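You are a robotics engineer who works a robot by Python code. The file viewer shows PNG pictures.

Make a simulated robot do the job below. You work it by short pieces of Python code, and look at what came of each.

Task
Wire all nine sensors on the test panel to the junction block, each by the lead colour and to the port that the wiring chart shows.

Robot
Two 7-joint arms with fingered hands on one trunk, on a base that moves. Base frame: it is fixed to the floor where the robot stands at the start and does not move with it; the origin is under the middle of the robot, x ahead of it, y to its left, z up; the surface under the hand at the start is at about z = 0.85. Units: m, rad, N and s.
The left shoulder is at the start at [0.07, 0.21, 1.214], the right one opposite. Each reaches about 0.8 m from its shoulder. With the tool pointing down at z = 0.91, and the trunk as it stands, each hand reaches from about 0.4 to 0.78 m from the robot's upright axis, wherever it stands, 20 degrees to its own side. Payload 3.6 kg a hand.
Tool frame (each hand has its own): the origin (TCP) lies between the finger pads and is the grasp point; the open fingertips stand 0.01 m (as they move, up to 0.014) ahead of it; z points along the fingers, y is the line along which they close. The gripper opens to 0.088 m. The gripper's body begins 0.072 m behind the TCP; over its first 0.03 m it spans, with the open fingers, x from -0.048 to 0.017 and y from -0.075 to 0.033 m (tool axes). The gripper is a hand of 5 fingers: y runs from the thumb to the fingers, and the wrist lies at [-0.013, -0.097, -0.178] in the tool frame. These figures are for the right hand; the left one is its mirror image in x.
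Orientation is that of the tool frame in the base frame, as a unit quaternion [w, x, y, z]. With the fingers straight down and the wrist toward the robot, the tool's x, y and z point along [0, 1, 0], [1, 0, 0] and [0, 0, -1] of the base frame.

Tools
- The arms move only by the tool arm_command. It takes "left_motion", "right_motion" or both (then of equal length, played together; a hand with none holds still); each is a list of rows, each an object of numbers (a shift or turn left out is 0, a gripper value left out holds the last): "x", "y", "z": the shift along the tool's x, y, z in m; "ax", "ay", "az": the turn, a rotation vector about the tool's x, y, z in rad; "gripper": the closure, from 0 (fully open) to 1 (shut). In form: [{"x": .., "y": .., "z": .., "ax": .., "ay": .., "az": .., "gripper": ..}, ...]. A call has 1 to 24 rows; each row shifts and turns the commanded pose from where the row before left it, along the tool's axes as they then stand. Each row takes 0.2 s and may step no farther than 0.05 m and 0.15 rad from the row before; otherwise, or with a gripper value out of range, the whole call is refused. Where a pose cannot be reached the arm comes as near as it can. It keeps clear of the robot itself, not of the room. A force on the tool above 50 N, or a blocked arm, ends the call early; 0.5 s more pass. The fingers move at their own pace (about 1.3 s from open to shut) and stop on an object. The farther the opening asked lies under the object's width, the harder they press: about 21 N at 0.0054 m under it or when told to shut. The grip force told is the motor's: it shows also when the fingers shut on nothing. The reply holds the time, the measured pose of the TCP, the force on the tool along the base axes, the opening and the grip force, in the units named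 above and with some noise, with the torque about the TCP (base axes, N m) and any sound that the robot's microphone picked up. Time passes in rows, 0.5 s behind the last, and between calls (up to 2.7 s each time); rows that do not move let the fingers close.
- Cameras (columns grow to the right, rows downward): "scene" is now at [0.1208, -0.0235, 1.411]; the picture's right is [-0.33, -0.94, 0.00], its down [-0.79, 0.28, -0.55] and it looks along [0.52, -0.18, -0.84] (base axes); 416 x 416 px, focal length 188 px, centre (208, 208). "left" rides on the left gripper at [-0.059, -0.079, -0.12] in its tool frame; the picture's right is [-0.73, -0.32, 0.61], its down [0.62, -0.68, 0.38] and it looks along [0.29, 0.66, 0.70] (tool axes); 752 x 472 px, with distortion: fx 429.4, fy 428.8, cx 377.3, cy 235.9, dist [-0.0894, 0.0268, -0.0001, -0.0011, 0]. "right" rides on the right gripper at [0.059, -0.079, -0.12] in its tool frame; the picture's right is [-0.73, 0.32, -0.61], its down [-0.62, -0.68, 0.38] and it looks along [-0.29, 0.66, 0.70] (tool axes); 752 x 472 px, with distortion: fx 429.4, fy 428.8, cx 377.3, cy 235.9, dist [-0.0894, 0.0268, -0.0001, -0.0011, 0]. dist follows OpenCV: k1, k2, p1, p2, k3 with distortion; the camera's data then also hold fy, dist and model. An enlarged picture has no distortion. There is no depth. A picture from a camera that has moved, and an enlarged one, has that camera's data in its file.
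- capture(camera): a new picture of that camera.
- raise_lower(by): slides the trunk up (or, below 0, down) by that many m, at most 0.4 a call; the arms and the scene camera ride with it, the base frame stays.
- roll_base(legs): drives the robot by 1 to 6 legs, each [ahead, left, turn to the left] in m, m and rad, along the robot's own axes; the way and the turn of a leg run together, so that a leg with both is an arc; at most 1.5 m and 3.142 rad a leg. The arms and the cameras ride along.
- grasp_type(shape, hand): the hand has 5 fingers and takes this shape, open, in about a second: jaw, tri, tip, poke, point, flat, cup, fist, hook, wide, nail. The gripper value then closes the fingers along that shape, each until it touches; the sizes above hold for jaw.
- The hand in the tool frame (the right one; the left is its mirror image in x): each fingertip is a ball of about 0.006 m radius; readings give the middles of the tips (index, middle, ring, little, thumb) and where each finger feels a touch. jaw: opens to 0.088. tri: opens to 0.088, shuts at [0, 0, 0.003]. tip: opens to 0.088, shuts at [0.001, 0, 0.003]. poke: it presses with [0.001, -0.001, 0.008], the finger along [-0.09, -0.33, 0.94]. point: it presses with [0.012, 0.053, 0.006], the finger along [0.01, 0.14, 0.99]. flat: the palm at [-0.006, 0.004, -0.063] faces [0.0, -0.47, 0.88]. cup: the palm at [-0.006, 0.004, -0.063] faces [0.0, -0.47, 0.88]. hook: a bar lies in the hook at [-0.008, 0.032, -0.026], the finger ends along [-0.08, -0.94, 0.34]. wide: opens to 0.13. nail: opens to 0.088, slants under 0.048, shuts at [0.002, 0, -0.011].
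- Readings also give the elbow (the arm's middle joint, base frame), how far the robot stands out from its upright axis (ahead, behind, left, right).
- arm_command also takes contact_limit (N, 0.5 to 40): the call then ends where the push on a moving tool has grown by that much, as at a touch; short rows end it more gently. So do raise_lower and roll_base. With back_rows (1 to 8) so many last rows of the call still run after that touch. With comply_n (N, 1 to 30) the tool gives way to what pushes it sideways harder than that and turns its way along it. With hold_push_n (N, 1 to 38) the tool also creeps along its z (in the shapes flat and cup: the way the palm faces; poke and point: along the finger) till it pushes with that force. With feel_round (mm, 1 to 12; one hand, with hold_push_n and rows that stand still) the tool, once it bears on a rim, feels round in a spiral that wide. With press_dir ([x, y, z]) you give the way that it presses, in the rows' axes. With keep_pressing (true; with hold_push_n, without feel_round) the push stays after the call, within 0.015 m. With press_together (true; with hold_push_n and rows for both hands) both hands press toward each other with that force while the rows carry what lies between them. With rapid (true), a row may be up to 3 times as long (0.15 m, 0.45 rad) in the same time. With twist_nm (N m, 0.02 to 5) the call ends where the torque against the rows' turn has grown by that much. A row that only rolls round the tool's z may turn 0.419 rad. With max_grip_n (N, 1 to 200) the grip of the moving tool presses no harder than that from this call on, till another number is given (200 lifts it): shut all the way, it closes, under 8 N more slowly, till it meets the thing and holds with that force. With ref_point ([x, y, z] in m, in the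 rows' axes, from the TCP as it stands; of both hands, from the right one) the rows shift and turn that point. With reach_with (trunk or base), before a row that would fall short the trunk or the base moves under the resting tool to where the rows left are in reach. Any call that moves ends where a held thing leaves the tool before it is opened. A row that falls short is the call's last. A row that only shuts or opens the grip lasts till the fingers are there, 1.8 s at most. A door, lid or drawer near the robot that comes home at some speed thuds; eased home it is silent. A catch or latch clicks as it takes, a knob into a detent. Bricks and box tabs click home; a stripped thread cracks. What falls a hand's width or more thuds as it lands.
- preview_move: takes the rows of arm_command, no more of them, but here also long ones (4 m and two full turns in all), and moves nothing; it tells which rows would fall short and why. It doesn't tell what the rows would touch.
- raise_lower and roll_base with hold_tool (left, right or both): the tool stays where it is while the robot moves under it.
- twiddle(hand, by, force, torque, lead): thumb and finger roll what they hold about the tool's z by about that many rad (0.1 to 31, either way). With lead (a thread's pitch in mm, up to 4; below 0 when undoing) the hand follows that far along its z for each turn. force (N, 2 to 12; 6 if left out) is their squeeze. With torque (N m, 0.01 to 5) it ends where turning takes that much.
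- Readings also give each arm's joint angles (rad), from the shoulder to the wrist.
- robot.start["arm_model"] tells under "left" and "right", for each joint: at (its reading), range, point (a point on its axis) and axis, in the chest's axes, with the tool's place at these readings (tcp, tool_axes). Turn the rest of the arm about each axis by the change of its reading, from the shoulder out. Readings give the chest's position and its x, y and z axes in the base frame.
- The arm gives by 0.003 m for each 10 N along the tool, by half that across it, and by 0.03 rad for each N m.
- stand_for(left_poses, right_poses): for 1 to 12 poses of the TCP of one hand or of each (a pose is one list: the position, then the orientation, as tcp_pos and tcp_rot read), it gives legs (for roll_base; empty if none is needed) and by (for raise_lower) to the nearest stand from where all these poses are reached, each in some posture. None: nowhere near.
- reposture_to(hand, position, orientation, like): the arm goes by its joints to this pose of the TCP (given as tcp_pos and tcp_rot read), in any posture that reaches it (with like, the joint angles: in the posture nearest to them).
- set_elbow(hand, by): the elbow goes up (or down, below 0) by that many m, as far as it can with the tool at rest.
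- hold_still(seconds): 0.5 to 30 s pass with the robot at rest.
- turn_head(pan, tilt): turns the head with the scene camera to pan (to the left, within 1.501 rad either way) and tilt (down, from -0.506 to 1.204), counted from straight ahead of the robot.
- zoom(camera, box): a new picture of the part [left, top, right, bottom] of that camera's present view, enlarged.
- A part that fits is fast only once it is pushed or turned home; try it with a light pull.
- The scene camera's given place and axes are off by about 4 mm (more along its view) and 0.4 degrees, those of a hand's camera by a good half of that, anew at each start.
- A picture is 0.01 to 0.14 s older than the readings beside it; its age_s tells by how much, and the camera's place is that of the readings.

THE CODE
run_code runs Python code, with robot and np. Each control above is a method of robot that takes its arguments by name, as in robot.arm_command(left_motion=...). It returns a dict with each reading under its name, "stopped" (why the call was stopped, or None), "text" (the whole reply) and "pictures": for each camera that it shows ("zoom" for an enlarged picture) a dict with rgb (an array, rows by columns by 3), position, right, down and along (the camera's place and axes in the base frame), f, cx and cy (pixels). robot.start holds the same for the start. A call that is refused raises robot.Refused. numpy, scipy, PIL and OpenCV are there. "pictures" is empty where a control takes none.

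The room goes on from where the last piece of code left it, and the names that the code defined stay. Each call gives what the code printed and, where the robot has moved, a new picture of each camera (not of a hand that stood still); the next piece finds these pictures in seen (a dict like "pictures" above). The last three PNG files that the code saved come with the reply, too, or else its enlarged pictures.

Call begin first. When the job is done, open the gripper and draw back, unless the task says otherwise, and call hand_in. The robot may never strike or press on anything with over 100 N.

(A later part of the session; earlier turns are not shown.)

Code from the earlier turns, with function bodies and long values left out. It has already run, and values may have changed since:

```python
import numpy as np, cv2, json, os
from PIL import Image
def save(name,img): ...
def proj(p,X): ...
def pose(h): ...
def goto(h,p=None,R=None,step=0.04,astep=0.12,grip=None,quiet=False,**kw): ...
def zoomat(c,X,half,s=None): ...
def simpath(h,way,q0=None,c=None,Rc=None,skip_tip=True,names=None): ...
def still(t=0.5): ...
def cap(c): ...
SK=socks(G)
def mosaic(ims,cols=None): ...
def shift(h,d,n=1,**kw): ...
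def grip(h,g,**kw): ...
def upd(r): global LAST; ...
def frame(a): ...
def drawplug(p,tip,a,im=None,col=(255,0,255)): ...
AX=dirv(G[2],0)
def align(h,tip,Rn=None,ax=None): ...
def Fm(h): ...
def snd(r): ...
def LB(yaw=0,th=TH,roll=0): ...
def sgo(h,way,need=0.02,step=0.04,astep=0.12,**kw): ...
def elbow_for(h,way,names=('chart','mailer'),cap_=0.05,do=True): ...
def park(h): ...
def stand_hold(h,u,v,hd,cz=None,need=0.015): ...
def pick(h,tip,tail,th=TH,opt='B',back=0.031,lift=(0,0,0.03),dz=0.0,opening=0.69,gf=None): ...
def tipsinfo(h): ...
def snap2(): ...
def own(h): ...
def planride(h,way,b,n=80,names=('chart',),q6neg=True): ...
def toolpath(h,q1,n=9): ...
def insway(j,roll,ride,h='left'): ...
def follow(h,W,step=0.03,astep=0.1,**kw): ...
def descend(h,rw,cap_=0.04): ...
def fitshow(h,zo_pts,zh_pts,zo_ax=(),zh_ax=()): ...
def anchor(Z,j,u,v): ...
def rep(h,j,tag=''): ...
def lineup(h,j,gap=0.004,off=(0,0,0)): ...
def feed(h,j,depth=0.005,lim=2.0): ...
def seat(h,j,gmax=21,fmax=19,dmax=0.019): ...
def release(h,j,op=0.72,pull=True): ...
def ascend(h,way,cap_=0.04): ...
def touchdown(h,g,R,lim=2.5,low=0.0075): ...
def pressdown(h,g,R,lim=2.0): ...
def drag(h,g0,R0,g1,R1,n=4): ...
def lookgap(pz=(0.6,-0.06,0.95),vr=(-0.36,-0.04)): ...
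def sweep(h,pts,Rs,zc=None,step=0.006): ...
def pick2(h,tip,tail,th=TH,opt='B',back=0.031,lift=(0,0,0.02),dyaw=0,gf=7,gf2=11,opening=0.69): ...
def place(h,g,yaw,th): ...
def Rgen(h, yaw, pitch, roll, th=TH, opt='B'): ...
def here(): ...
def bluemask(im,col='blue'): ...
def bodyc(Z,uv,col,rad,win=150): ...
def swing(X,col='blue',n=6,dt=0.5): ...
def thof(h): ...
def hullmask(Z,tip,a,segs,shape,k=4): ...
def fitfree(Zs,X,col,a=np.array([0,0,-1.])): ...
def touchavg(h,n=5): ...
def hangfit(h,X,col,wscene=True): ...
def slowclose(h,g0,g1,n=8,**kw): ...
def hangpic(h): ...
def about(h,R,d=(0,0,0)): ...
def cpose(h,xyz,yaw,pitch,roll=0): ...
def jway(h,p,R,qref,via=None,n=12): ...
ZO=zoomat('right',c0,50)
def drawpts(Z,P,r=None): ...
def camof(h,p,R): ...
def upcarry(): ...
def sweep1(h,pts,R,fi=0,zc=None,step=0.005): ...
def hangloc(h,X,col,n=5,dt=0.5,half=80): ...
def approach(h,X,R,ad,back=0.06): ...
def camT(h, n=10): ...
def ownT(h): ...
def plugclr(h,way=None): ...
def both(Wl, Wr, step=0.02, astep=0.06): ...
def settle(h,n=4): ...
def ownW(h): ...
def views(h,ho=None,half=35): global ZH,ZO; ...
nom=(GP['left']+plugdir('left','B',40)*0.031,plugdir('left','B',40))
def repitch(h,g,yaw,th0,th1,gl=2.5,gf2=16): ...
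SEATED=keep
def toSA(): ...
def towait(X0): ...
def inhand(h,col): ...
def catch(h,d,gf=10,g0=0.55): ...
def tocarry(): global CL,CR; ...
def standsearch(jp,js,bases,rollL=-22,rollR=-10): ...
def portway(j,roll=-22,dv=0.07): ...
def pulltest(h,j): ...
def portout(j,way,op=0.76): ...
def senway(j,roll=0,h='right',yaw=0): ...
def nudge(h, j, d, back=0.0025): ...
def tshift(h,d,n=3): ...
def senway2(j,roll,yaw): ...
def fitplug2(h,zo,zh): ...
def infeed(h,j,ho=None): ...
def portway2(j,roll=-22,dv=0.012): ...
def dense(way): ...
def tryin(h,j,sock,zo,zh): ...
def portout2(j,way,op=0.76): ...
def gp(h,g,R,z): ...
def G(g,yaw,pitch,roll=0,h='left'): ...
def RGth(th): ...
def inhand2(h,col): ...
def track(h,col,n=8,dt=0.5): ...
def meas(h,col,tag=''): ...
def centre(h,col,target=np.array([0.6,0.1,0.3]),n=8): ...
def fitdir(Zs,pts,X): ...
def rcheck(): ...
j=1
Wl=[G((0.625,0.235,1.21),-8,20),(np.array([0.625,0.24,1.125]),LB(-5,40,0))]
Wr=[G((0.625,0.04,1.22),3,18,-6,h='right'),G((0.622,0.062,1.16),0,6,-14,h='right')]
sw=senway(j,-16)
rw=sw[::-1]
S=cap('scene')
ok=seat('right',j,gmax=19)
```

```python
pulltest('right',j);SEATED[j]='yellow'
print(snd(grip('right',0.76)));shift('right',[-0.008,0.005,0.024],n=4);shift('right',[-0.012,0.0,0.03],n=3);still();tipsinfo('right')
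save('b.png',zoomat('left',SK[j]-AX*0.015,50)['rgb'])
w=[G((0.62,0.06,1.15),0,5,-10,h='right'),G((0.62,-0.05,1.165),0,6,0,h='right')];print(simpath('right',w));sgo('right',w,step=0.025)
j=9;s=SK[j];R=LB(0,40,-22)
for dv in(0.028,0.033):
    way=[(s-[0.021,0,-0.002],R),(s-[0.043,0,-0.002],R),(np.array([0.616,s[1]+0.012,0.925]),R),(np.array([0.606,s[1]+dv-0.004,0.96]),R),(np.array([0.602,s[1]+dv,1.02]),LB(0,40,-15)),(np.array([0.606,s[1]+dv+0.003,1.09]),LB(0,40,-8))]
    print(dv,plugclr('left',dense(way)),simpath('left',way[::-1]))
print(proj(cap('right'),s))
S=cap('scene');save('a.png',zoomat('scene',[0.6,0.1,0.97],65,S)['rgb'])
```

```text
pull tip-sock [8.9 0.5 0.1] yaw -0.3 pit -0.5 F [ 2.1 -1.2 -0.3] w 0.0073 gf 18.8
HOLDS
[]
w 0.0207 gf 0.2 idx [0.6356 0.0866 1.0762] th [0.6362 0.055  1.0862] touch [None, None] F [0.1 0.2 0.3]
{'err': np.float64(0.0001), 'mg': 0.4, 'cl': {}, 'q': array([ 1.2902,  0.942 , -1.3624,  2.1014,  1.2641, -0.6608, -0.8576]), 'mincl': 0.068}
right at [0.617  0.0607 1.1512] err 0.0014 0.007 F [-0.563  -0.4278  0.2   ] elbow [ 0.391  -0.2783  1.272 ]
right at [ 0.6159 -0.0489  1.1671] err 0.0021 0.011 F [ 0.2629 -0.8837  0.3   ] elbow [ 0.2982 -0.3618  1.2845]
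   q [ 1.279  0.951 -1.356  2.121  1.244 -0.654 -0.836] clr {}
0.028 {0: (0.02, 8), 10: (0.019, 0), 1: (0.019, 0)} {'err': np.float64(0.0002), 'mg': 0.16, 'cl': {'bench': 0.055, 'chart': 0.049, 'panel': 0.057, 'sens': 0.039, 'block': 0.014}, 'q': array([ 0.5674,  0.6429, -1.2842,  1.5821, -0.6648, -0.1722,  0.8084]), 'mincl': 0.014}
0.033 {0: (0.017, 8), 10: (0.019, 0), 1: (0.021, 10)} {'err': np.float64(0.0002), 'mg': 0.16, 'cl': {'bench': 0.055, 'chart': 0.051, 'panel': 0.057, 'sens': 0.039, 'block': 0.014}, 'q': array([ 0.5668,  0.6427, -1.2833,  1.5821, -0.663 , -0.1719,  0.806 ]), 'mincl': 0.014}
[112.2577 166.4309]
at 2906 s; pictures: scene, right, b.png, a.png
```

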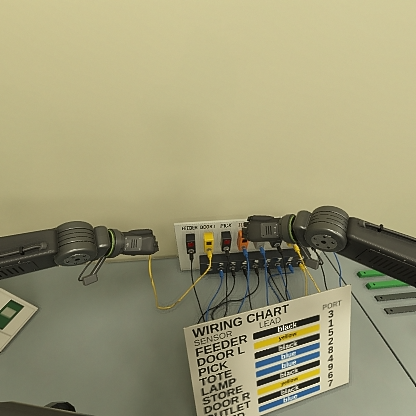

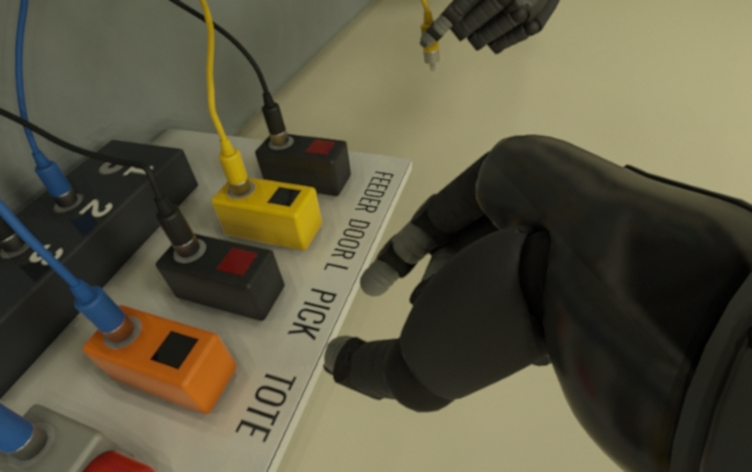

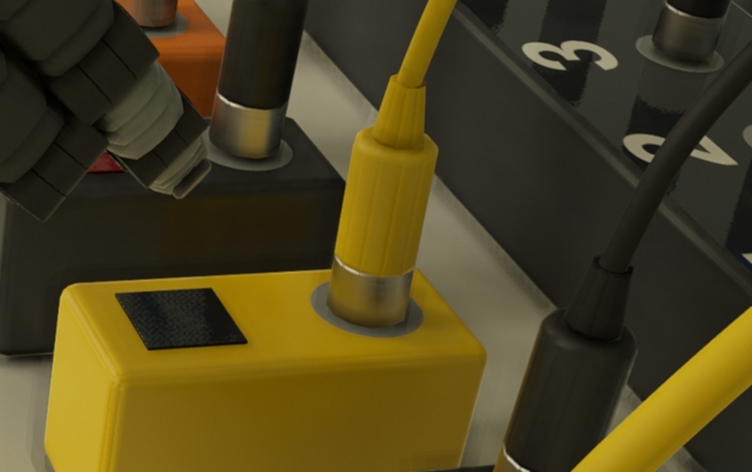

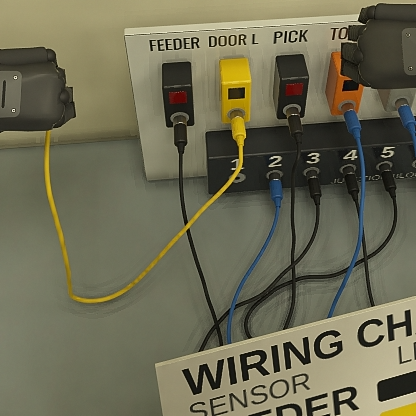

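```python
sgo('right',[G((0.62,-0.11,1.17),0,6,0,h='right')],step=0.025)
for w in[(np.array([0.615,0.16,1.17]),LB(-5,44,0)),(np.array([0.61,0.03,1.18]),LB(-3,44,-2)),(np.array([0.608,0.04,1.12]),LB(-3,42,-4)),(np.array([0.606,0.088,1.10]),LB(0,40,-8))]:
    elbow_for('left',[w],cap_=0.04);sgo('left',[w],need=0.02,step=0.012,astep=0.05)
still();tipsinfo('left')
S=cap('scene');save('a.png',mosaic([zoomat('scene',[0.6,0.08,0.97],65,S)['rgb'],drawplug(ownT('left'),*nom)]))
```

```text
right at [ 0.6197 -0.1078  1.1716] err 0.0020 0.004 F [-0.1945  0.3495  0.9   ] elbow [ 0.2647 -0.3797  1.2934]
   q [ 1.281  1.077 -1.326  2.047  1.555 -0.642 -1.176] clr {}
elbow: now d 0.143 mg 0.11 ok True; best dz 0.000 d 0.143 mg 0.11 ok True
left at [0.6149 0.1592 1.1683] err 0.0019 0.003 F [-1.2142  0.1253  0.2   ] elbow [0.4474 0.5507 1.3366]
   q [ 1.628  1.168 -1.751  2.417  0.784 -0.723 -0.103] clr {}
elbow: now d 0.106 mg 0.12 ok True; best dz 0.000 d 0.106 mg 0.12 ok True
left at [0.6103 0.0303 1.1798] err 0.0005 0.006 F [-0.136   0.0387  0.4   ] elbow [0.5344 0.4282 1.3379]
   q [ 1.573  0.677 -1.662  2.257  0.604 -0.984  0.244] clr {}
elbow: now d 0.062 mg 0.27 ok True; best dz 0.000 d 0.062 mg 0.27 ok True
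left at [0.609  0.0399 1.1214] err 0.0017 0.009 F [-0.408   0.1162 -0.7   ] elbow [0.5225 0.4408 1.2946]
   q [ 1.412  0.721 -1.702  2.236  0.429 -0.899  0.269] clr {'chart': (0.064, 31)}
elbow: now d 0.055 mg 0.22 ok True; best dz 0.000 d 0.055 mg 0.22 ok True
left at [0.6068 0.0888 1.1006] err 0.0013 0.003 F [ 0.0486 -0.0874  0.    ] elbow [0.4931 0.4902 1.2814]
   q [ 1.335  0.911 -1.717  2.313  0.309 -0.787  0.351] clr {'chart': (0.056, 31), 'sens': (0.066, 17)}
w 0.0061 gf 8.5 idx [0.6089 0.0767 1.0988] th [0.6085 0.0982 1.0977] touch [array([0.6096, 0.0805, 1.0991]), array([0.608 , 0.094 , 1.0972])] F [ 0.1  0.2 -0.2]
at 2917 s; pictures: scene, right, left, a.png
```

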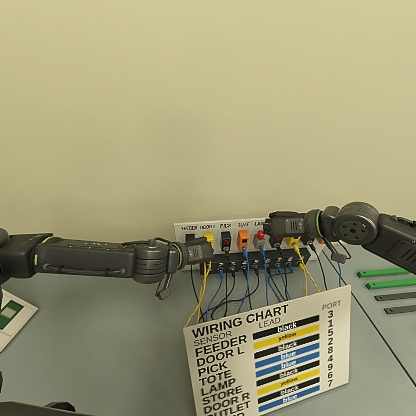

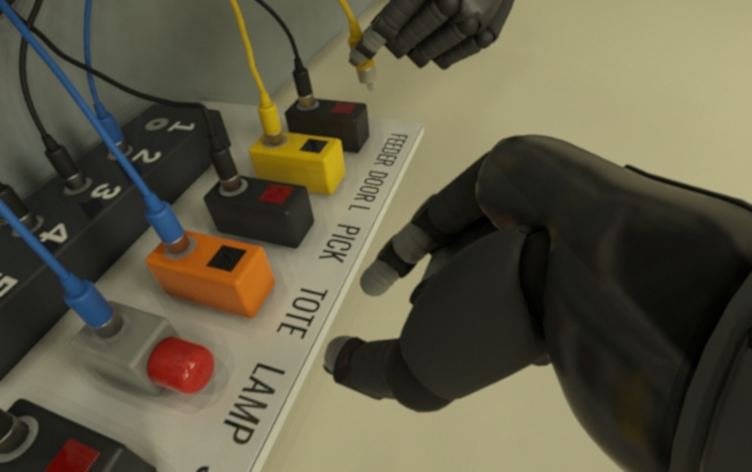

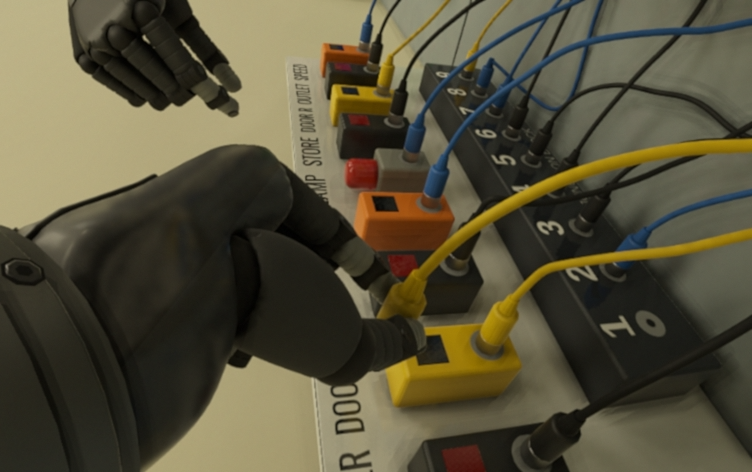

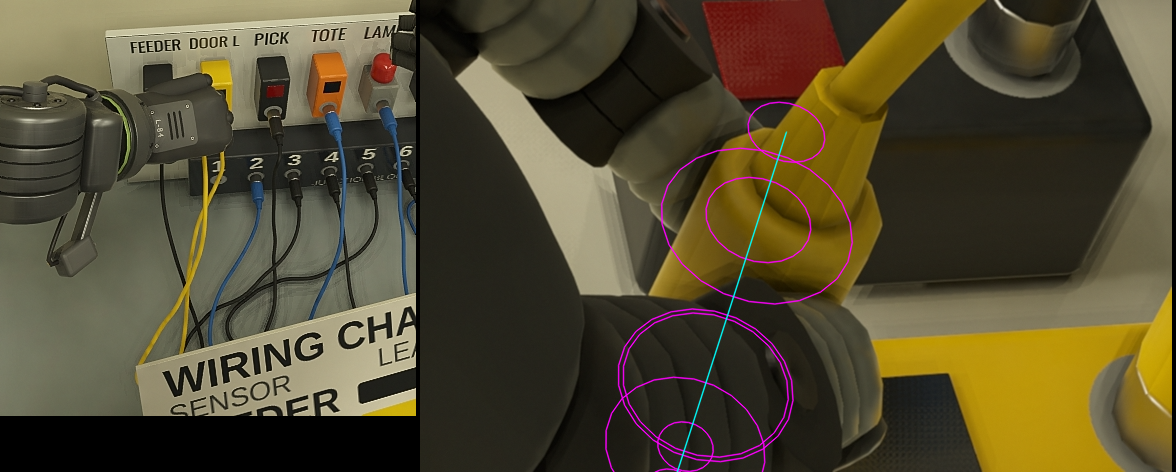

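```python
dv=0.03
way=[(s-[0.021,0,-0.002],R),(s-[0.045,0,-0.001],R),(np.array([0.616,s[1]+0.014,0.925]),R),(np.array([0.606,s[1]+dv-0.003,0.96]),R),(np.array([0.602,s[1]+dv,1.02]),LB(0,40,-15)),(np.array([0.606,s[1]+dv+0.003,1.09]),LB(0,40,-8))]
rw=way[::-1]
for i in range(len(rw)-1):
    d,ok=elbow_for('left',rw[i:],cap_=0.04);assert ok and d>0.015
    sgo('left',[rw[i]],need=0.012,step=0.01,astep=0.05);still();f=Fm('left');print('F',np.round(f,1));assert abs(f).max()<3
tipsinfo('left')
S=cap('scene');save('b.png',zoomat('scene',[0.6,0.08,0.97],65,S)['rgb'])
views('left');print(proj(ZO,SK[j]))
```

```text
elbow: now d 0.049 mg 0.22 ok True; best dz 0.000 d 0.049 mg 0.22 ok True
left at [0.6049 0.0942 1.0889] err 0.0016 0.005 F [ 0.9232 -0.6306 -1.2   ] elbow [0.4901 0.5003 1.2781]
   q [ 1.3    0.93  -1.724  2.306  0.262 -0.759  0.347] clr {'chart': (0.053, 31), 'sens': (0.066, 17)}
F [-0.4  0.1 -0.6]
elbow: now d 0.049 mg 0.26 ok True; best dz 0.000 d 0.049 mg 0.26 ok True
left at [0.6022 0.0924 1.0217] err 0.0022 0.002 F [0.3396 0.4179 0.3   ] elbow [0.4637 0.5028 1.2191]
   q [ 0.977  0.927 -1.63   2.168 -0.12  -0.583  0.515] clr {'chart': (0.063, 15), 'sens': (0.065, 24)}
F [ 0.  -0.5  0.4]
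elbow: now d 0.062 mg 0.42 ok True; best dz 0.000 d 0.062 mg 0.42 ok True
left at [0.6051 0.0874 0.9589] err 0.0016 0.005 F [-0.6603 -0.2531 -0.7   ] elbow [0.4261 0.4961 1.1596]
   q [ 0.634  0.859 -1.41   1.946 -0.55  -0.36   0.764] clr {'sens': (0.062, 24), 'block': (0.061, 17)}
F [-0.2  0.1  0.3]
elbow: now d 0.082 mg 0.65 ok True; best dz 0.000 d 0.082 mg 0.65 ok True
left at [0.6166 0.0753 0.9249] err 0.0007 0.010 F [0.1063 0.6314 1.6   ] elbow [0.4184 0.4754 1.131 ]
   q [ 0.562  0.759 -1.349  1.791 -0.625 -0.293  0.791] clr {'bench': (0.062, 17), 'sens': (0.055, 24), 'block': (0.05, 16)}
F [0.2 0.4 0.7]
elbow: now d 0.097 mg 0.85 ok True; best dz 0.000 d 0.097 mg 0.85 ok True
left at [0.6284 0.0595 0.9075] err 0.0027 0.012 F [ 0.2424  0.5927 -0.1   ] elbow [0.4084 0.4571 1.1112]
   q [ 0.51   0.67  -1.276  1.67  -0.702 -0.227  0.806] clr {'bench': (0.045, 17), 'plate': (0.064, 31), 'sens': (0.054, 24), 'block': (0.037, 24)}
F [ 0.3 -0.  -0.2]
w 0.0054 gf 9.0 idx [0.6292 0.0491 0.9073] th [0.6306 0.0687 0.9027] touch [array([0.6292, 0.0504, 0.9065]), array([0.6312, 0.0642, 0.9041])] F [ 0.3 -0.  -0.2]
pred ZO tip [384.1567 243.3035] collar [358.4465 191.4871] ZH exit [1121.9915  131.3768] base [1093.9556  218.7236]
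[431.2414 331.8212]
at 2928 s; pictures: scene, left, b.png, a.png
```

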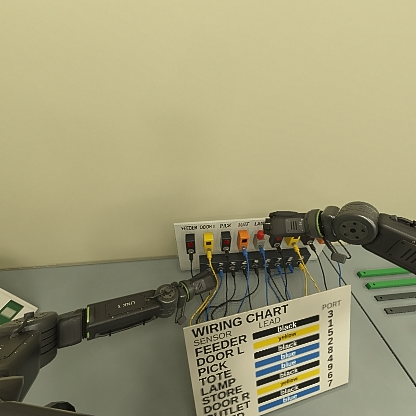

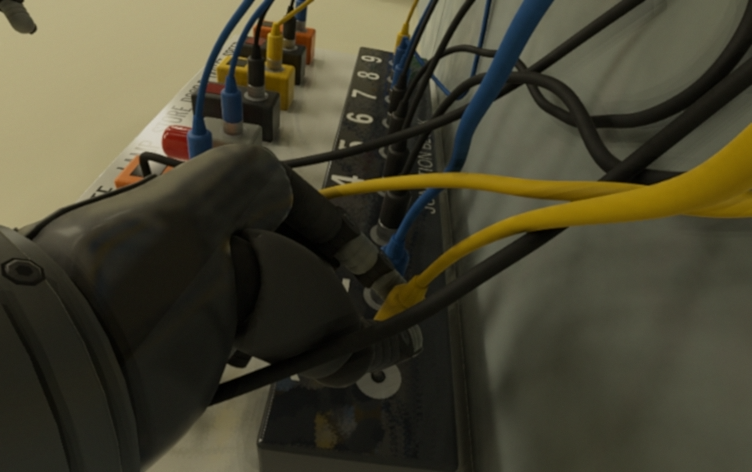

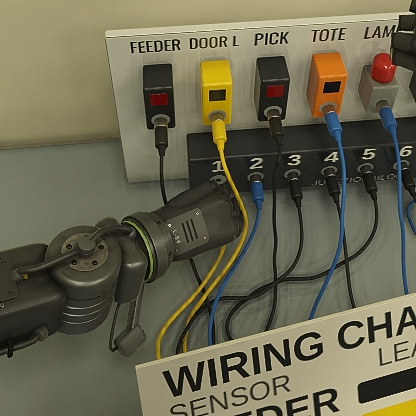

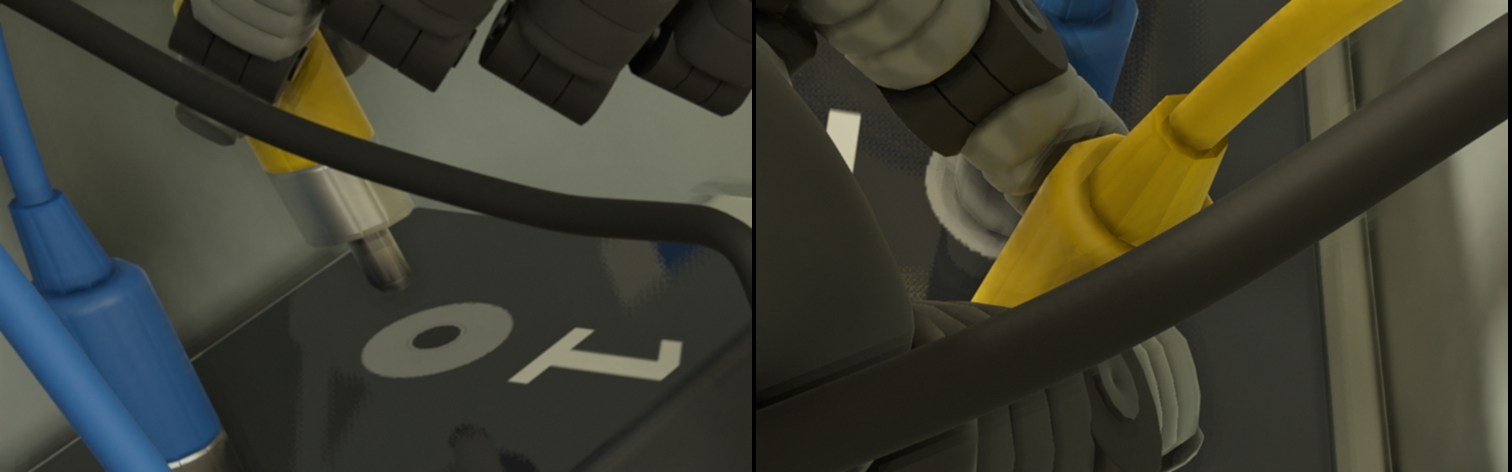

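```python
anchor(ZO,j,437,337);fitplug2('left',[(386,270,0.0025),(358,223,0.010),(324,156,0.0195)],[(1197,126,0.051),(1141,199,0.041)]);save('b.png',np.array(Image.open('a.png')))
pA,RA=align('left',SK[j]-AX*0.008,pose('left')[1]);s=simpath('left',[(pA,RA),(pA+AX*0.018,RA)]);print(s,plugclr('left',[(pA,RA),(pA+AX*0.018,RA)]))
assert s['mincl']>0.004 and min(v[0] for v in plugclr('left',[(pA,RA),(pA+AX*0.018,RA)]).values())>0.005
sgo('left',[(pA,RA)],need=0.008,step=0.004,astep=0.03)
views('left');print(proj(ZO,SK[j]),Fm('left'))
```

```text
anchor px [5.7586 5.1788] mm [0.9368 0.8425]
tip [0.6625 0.0552 0.9083] yaw -2.7 pitch 8.4 grip 0.0299 arm offset mm [ 2.9 -0.9  0.4] cost 8.5
theta_eff 33.7, side 5.7
{'err': np.float64(0.0001), 'mg': 0.83, 'cl': {'panel': 0.052, 'sens': 0.03, 'block': 0.011}, 'q': array([ 0.7021,  0.6813, -1.4354,  1.6234, -0.442 , -0.2388,  0.8366]), 'mincl': 0.011} {0: (0.011, 13), 10: (0.022, 0), 1: (0.015, 10)}
left at [0.6316 0.0632 0.9076] err 0.0013 0.008 F [ 0.3017 -0.7477 -0.1   ] elbow [0.4387 0.4579 1.142 ]
   q [ 0.668  0.703 -1.436  1.688 -0.456 -0.278  0.822] clr {'bench': (0.045, 17), 'panel': (0.07, 24), 'sens': (0.046, 24), 'block': (0.026, 24)}
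pred ZO tip [384.3129 242.8875] collar [360.0894 191.7945] ZH exit [1175.8095  142.3547] base [1128.4237  218.9104]
[426.4144 305.1991] [-0.4577  0.2259 -0.59  ]
at 2932 s; pictures: scene, left, b.png, a.png
```

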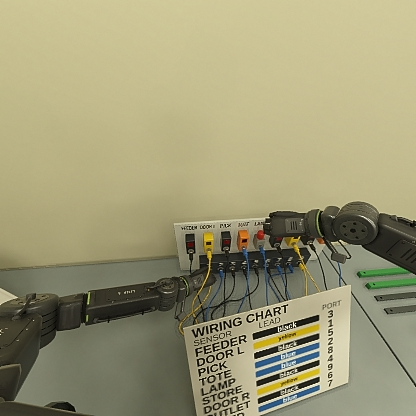

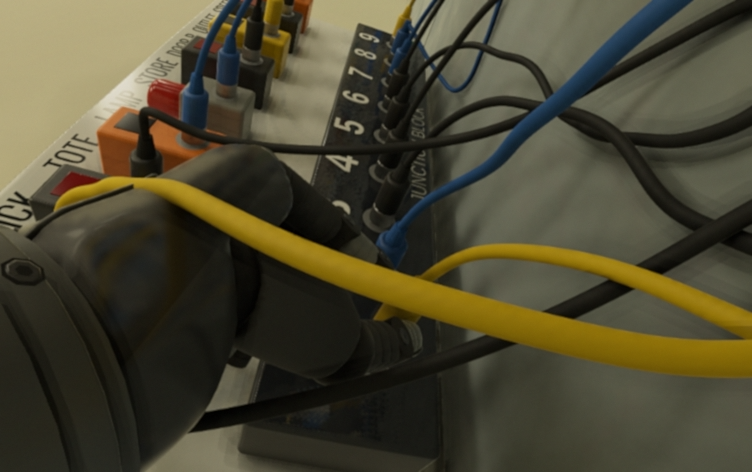

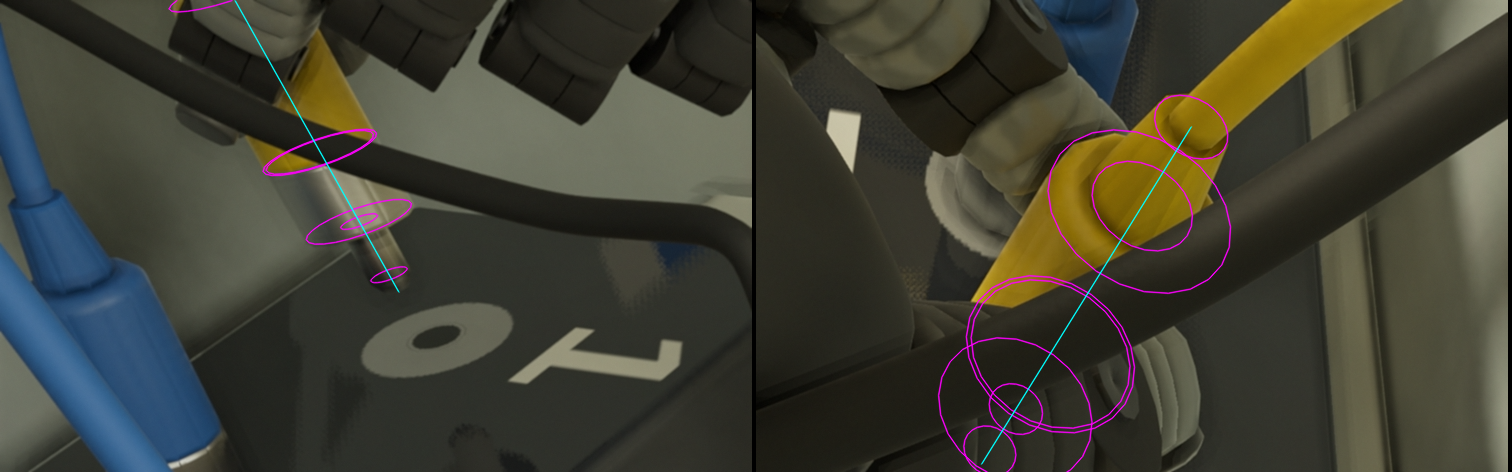

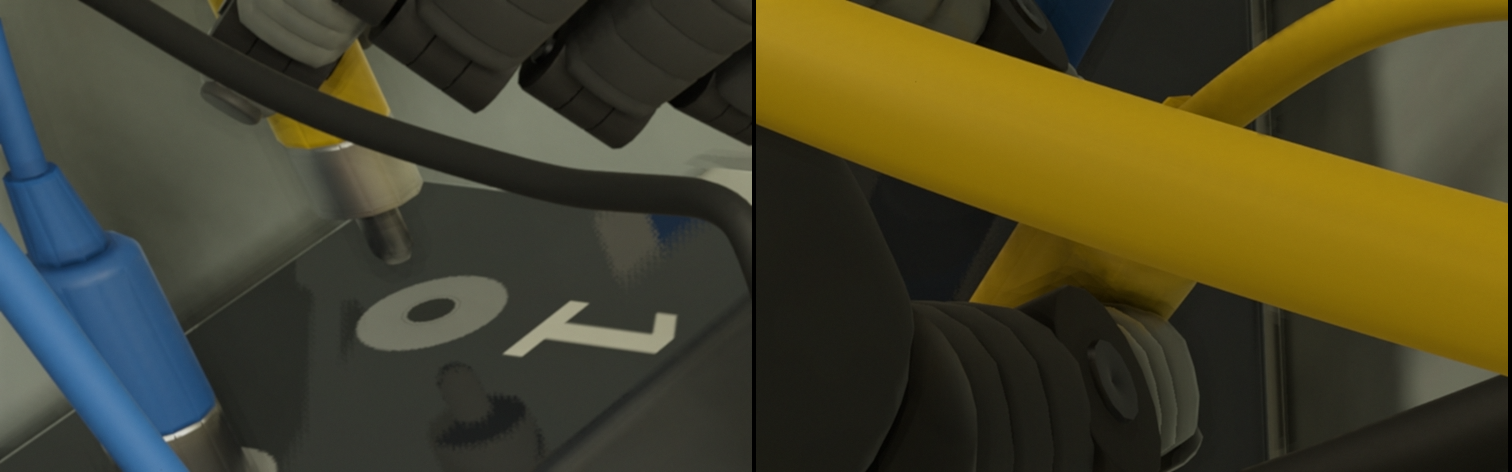

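```python
tryin('left',j,(431,311),[(391,243,0.0025),(367,196,0.010),(338,132,0.0195)],[(1197,126,0.051),(1141,199,0.041)])
```

```text
anchor px [4.5856 5.8009] mm [0.7459 0.9435]
tip [0.6652 0.06   0.9043] yaw -0.5 pitch 0.9 grip 0.0295 arm offset mm [ 2.5 -1.   0.2] cost 5.9
theta_eff 32.6, side 5.9
{'panel': 0.048, 'sens': 0.026, 'block': 0.007} {0: (0.008, 13), 10: (0.022, 0), 1: (0.016, 10)}
lined tip-sock [-5.7  0.   0.5] yaw -0.0 pit 0.1 F [-0.4  0.  -0.3] w 0.0056 gf 8.4
STOPPED: stopped in row 12 (left hand): the force on the tool changed by as much as was asked; the commanded pose now lies on the row's line, as far along as the tool got
fed tip-sock [2.3 0.1 0.6] yaw -0.0 pit 0.1 F [-2.8  0.2 -1.5] w 0.0056 gf 20.2
at 2940 s; pictures: scene, left, b.png, a.png
```

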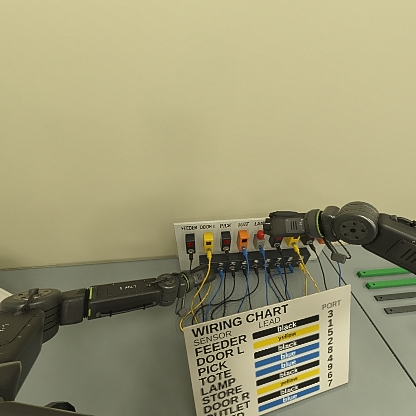

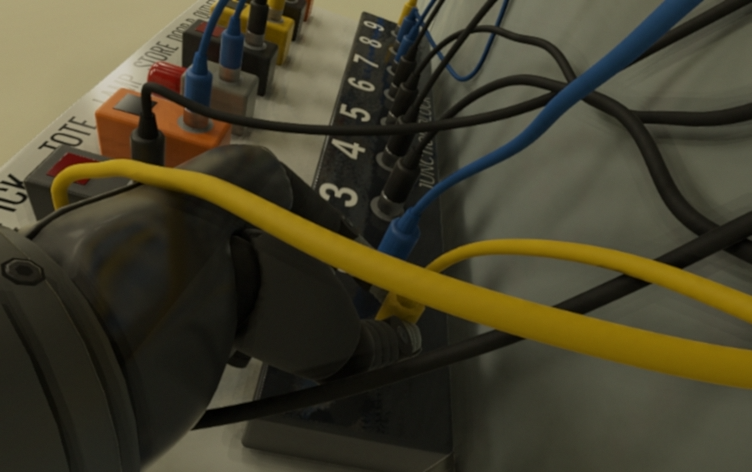

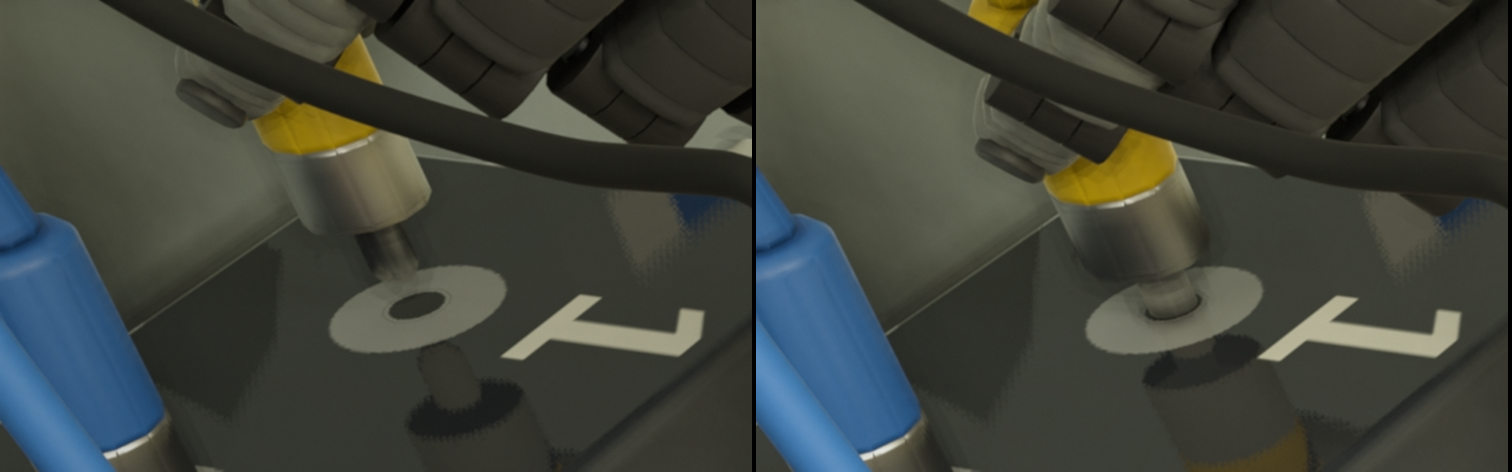

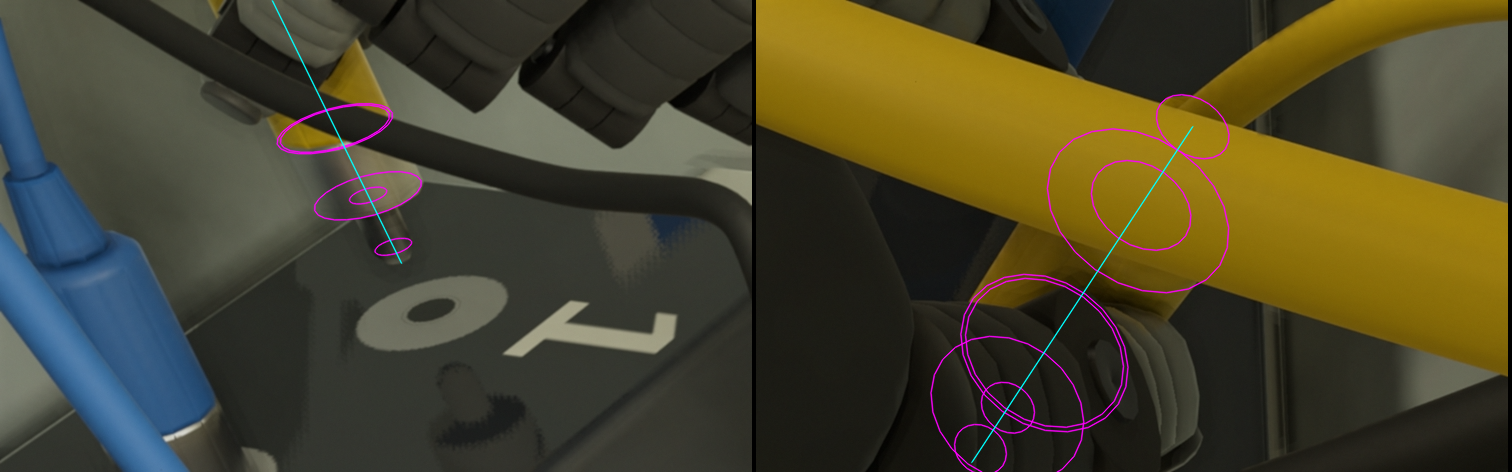

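```python
ok=seat('left',j);print(ok,LAST.get('left_touch'))
S=cap('scene');save('a.png',mosaic([zoomat('right',SK[j]-AX*0.008,30)['rgb'],zoomat('scene',[0.6,0.09,0.97],55,S)['rgb']]))
```

```text
[] tip-sock [ 1.6 -0.7  1.4] yaw -0.0 pit 0.1 F [-5.   0.1 -0.8] w 0.0047 gf 20.9
[] tip-sock [ 3.8 -1.2  0.6] yaw -0.1 pit 0.1 F [-6.7  0.1 -0.8] w 0.0047 gf 21.3
[] tip-sock [ 4.7 -0.8 -0.1] yaw -0.0 pit -0.1 F [-8.3  0.1 -0.4] w 0.0047 gf 20.3
[] tip-sock [ 5.  -0.7 -0.4] yaw -0.1 pit -0.1 F [-9.5  0.8 -0.3] w 0.0047 gf 20.8
[] tip-sock [ 6.3 -1.2  0.3] yaw -0.2 pit -0.1 F [-10.8   0.9  -0.4] w 0.0047 gf 20.7
[] tip-sock [ 6.3 -0.3  1.5] yaw -0.2 pit -0.1 F [-13.1   0.7  -0.4] w 0.0048 gf 21.1
['heard: snap'] tip-sock [10.2  0.6  1.8] yaw 0.0 pit -0.1 F [-9.9  1.8 -1.4] w 0.005 gf 21.0
True [[-0.0012, 0.0078, 0.0022], None, None, None, [0.0026, -0.0058, 0.0026]]
at 2948 s; pictures: scene, left, a.png
```

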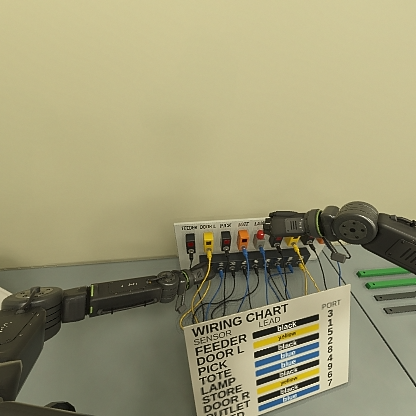

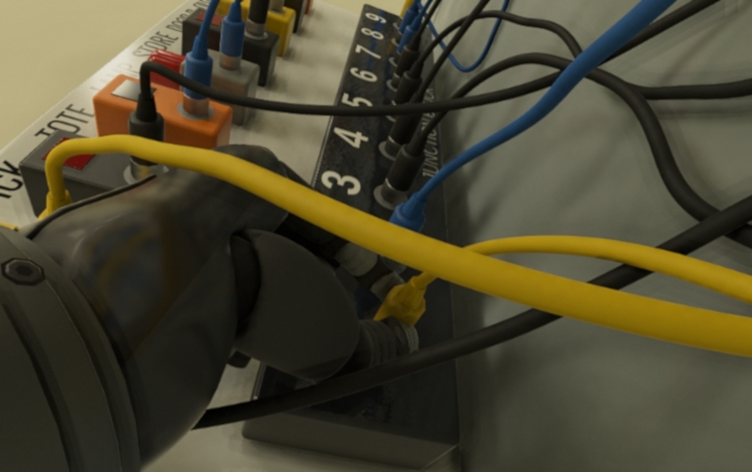

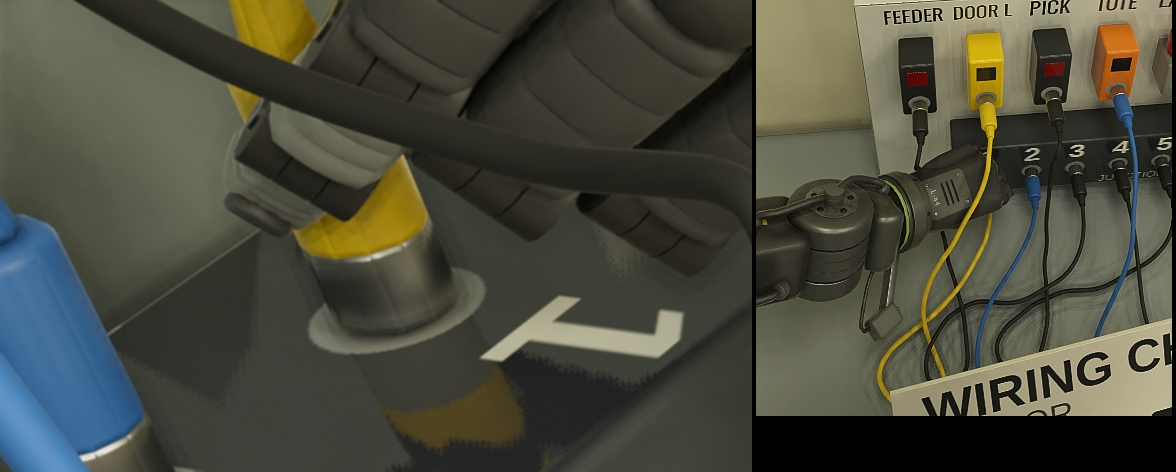

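```python
pulltest('left',j);SEATED[j]='yellow'
print(snd(grip('left',0.76)));p,R=pose('left');R0=LB(0,40,-22)
W=[(p+[-0.010,0.003,0.010],R),(p+[-0.027,0.010,0.022],R),(np.array([0.606,0.088,0.935]),R0),(np.array([0.600,0.098,0.945]),R0)];print(plugclr('left',dense([(p,R)]+W)),simpath('left',W))
follow('left',W,step=0.005,astep=0.04);still();print(Fm('left'))
S=cap('scene');save('a.png',zoomat('scene',[0.6,0.09,0.97],55,S)['rgb'])
```

```text
pull tip-sock [6.8 0.8 0.9] yaw 0.1 pit 0.2 F [ 3.8  1.1 -1.6] w 0.0035 gf 21.1
HOLDS
[]
{0: (0.009, 12), 10: (0.024, 0), 1: (0.01, 10), 9: (0.003, 1)} {'err': np.float64(0.0002), 'mg': 0.6, 'cl': {'sens': 0.035, 'block': 0.025}, 'q': array([ 0.5498,  0.8615, -1.3513,  1.916 , -0.6269, -0.3178,  0.798 ]), 'mincl': 0.025}
left at [0.5998 0.0996 0.945 ] err 0.0016
   q [ 0.543  0.866 -1.344  1.929 -0.607 -0.323  0.777] clr {'sens': (0.067, 24), 'block': (0.067, 16)}
[ 0.0172 -0.8945 -0.23  ]
at 2958 s; pictures: scene, left, a.png
```

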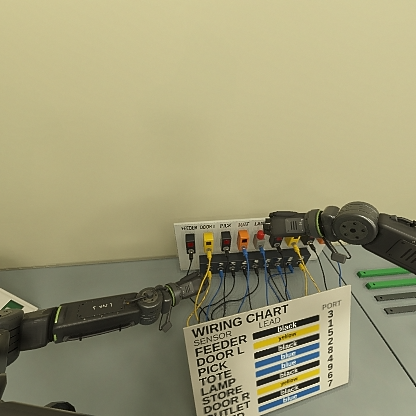

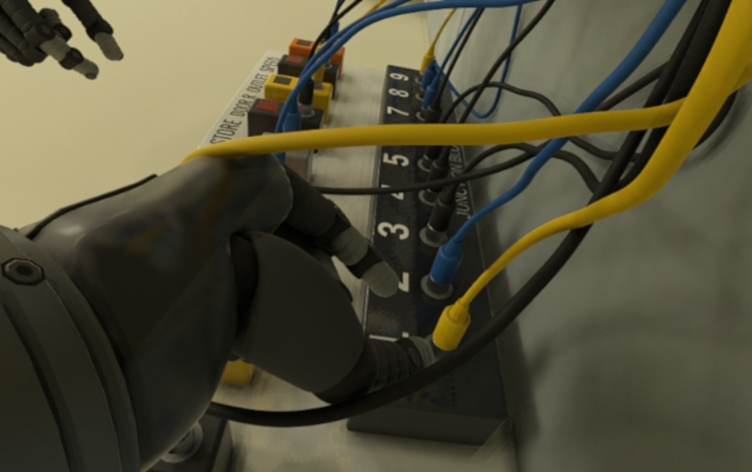

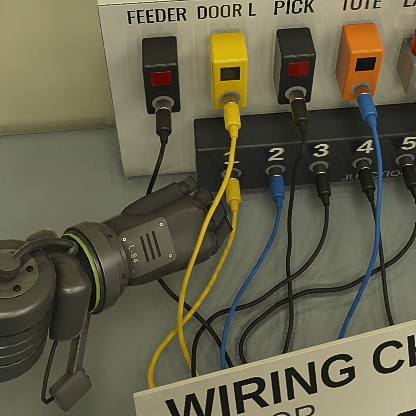

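```python
W=[(np.array([0.592,0.112,0.958]),R0),(np.array([0.585,0.128,0.972]),R0),(np.array([0.58,0.145,0.985]),R0)];print(plugclr('left',W),simpath('left',W))
for w in W:
    goto('left',*w,step=0.005,quiet=True);still();f=Fm('left');print(np.round(f,1))
    if abs(f).max()>2.2: break
S=cap('scene');save('a.png',zoomat('scene',[0.6,0.09,0.97],55,S)['rgb'])
```

```text
{0: (0.025, 8)} {'err': np.float64(0.0), 'mg': 0.39, 'cl': {}, 'q': array([ 0.5181,  1.0711, -1.3126,  2.1237, -0.599 , -0.3193,  0.8046]), 'mincl': 0.075}
[ 0.3 -0.7 -0.3]
[-0.1 -0.8 -0.2]
[-0.3 -0.1 -0.2]
at 2965 s; pictures: scene, left, a.png
```

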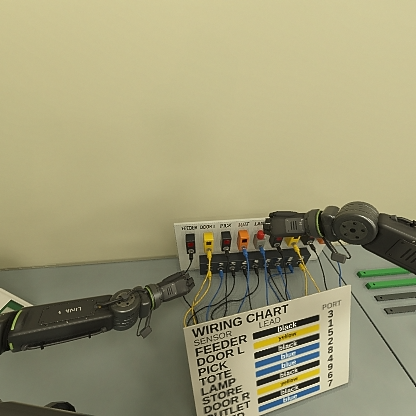

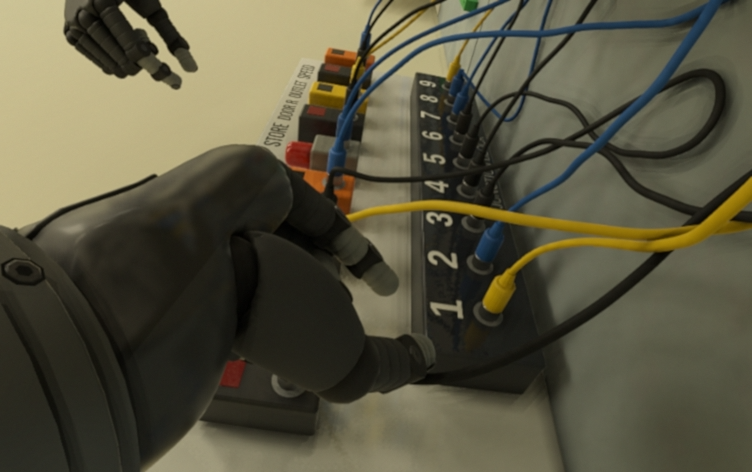

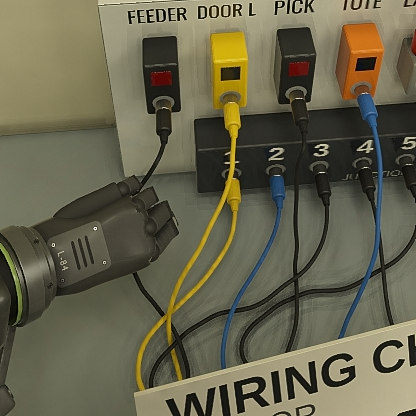

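```python
W=[(np.array([0.572,0.145,1.02]),R0),(np.array([0.575,0.16,1.08]),LB(-5,40,-12))];print(plugclr('left',W),simpath('left',W))
for w in W:
    elbow_for('left',[w],cap_=0.04);sgo('left',[w],need=0.015,step=0.008);still();f=Fm('left');print(np.round(f,1));assert abs(f).max()<2
w=[(np.array([0.60,0.24,1.16]),LB(-12,40,0))];elbow_for('left',w,cap_=0.04);sgo('left',w,step=0.02)
sgo('right',[G((0.60,-0.22,1.27),5,10,0,h='right')],step=0.03)
S=cap('scene'); save('a.png',mosaic([zoomat('scene',[0.64,0.0,0.97],45,S)['rgb'],zoomat('scene',[0.64,-0.22,0.97],45,S)['rgb']]))
```

```text
{} {'err': np.float64(0.0002), 'mg': 0.12, 'cl': {}, 'q': array([ 1.1664,  1.238 , -1.6947,  2.3924,  0.1958, -0.4507,  0.2543]), 'mincl': 0.079}
elbow: now d 0.079 mg 0.27 ok True; best dz 0.000 d 0.079 mg 0.27 ok True
left at [0.5704 0.1437 1.0191] err 0.0022 0.006 F [-0.0478 -0.9422  0.4   ] elbow [0.4002 0.5561 1.2143]
   q [ 0.649  1.138 -1.41   2.26  -0.468 -0.403  0.744] clr {}
[-0.3  0.1  0.1]
elbow: now d 0.077 mg 0.12 ok True; best dz 0.000 d 0.077 mg 0.12 ok True
left at [0.576  0.1612 1.0807] err 0.0017 0.005 F [-0.3693  0.2522  0.2   ] elbow [0.4208 0.5701 1.2868]
   q [ 1.176  1.251 -1.702  2.407  0.201 -0.447  0.251] clr {}
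[ 0.2  0.  -0. ]
elbow: now d 0.097 mg 0.10 ok True; best dz 0.000 d 0.097 mg 0.10 ok True
left at [0.5999 0.2376 1.1598] err 0.0024 0.007 F [-0.3009 -0.2819 -0.1   ] elbow [0.3643 0.6023 1.3354]
   q [ 1.747  1.489 -1.868  2.393  1.421 -0.571 -0.866] clr {}
right at [ 0.5978 -0.2186  1.2724] err 0.0009 0.003 F [-0.5737  0.8251  0.1   ] elbow [ 0.2042 -0.3987  1.318 ]
   q [ 1.318  1.286 -1.07   1.878  2.122 -0.939 -1.719] clr {}
at 2973 s; pictures: scene, right, left, a.png
```

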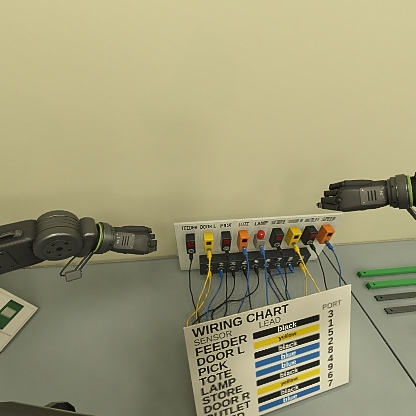

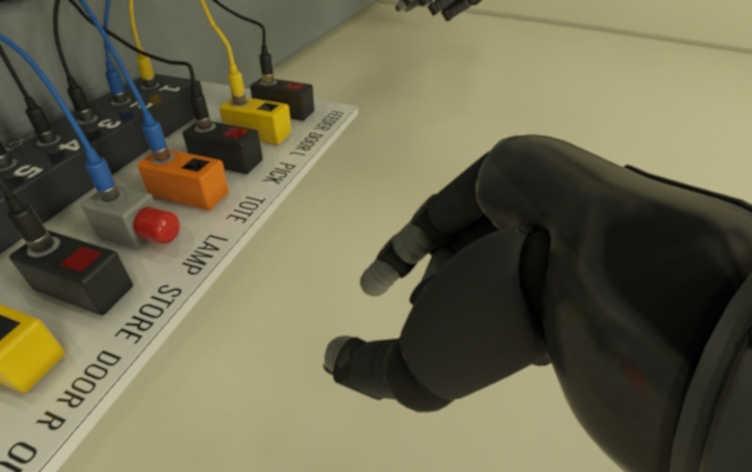

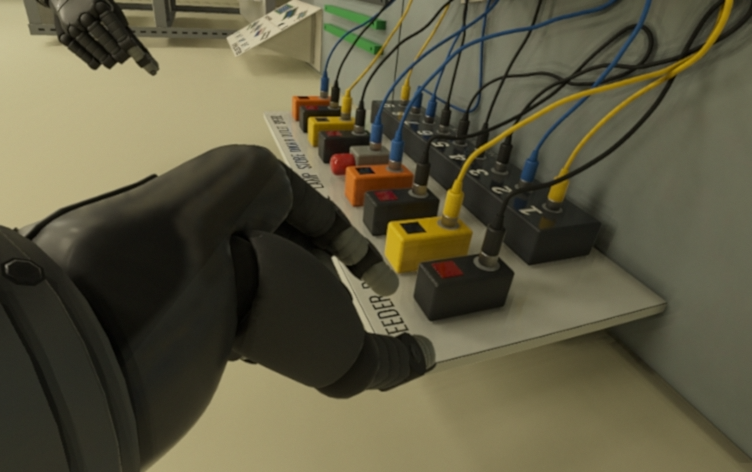

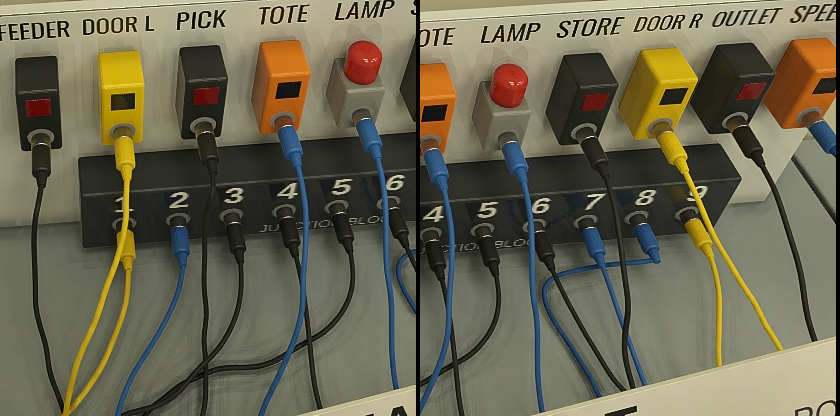

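```python
NAMES=['FEEDER','DOOR L','PICK','TOTE','LAMP','STORE','DOOR R','OUTLET','SPEED']+['port %d'%n for n in range(1,10)]
def insp(h,js):
    out=[];S=cap(h)
    for j in js:
        X=SK[j]-AX*0.015;d=np.linalg.norm(X-S['position']);Z=zoomat(h,X,max(40,0.032*429/d),S)
        im=Z['rgb'].copy();b,c=frame(AX);t=np.linspace(0,2*np.pi,25)[:,None]
        uv=proj(Z,SK[j]-AX*0.0095+0.0073*(np.cos(t)*b+np.sin(t)*c));cv2.polylines(im,[np.round(uv*8).astype(np.int32)],False,(255,0,255),1,cv2.LINE_AA,3)
        u,v=proj(Z,X).astype(int);u=int(np.clip(u,170,752-170));v=int(np.clip(v,170,472-170))
        im=np.ascontiguousarray(im[v-170:v+170,u-170:u+170]);cv2.putText(im,NAMES[j],(4,18),cv2.FONT_HERSHEY_SIMPLEX,0.6,(255,255,255),2);out.append(im)
    return out
A=insp('left',[0,1,2,9]);B=insp('right',[3,4,10,11])
save('a.png',np.vstack([np.hstack(A),np.hstack(B)]))
w=[G((0.61,-0.34,1.2),0,6,0,h='right')];print(simpath('right',w))
```

```text
{'err': np.float64(0.0), 'mg': 0.35, 'cl': {}, 'q': array([ 1.1953,  1.2877, -1.0926,  1.4947,  2.2548, -1.061 , -2.0669]), 'mincl': 0.145}
at 2973 s; pictures: a.png
```

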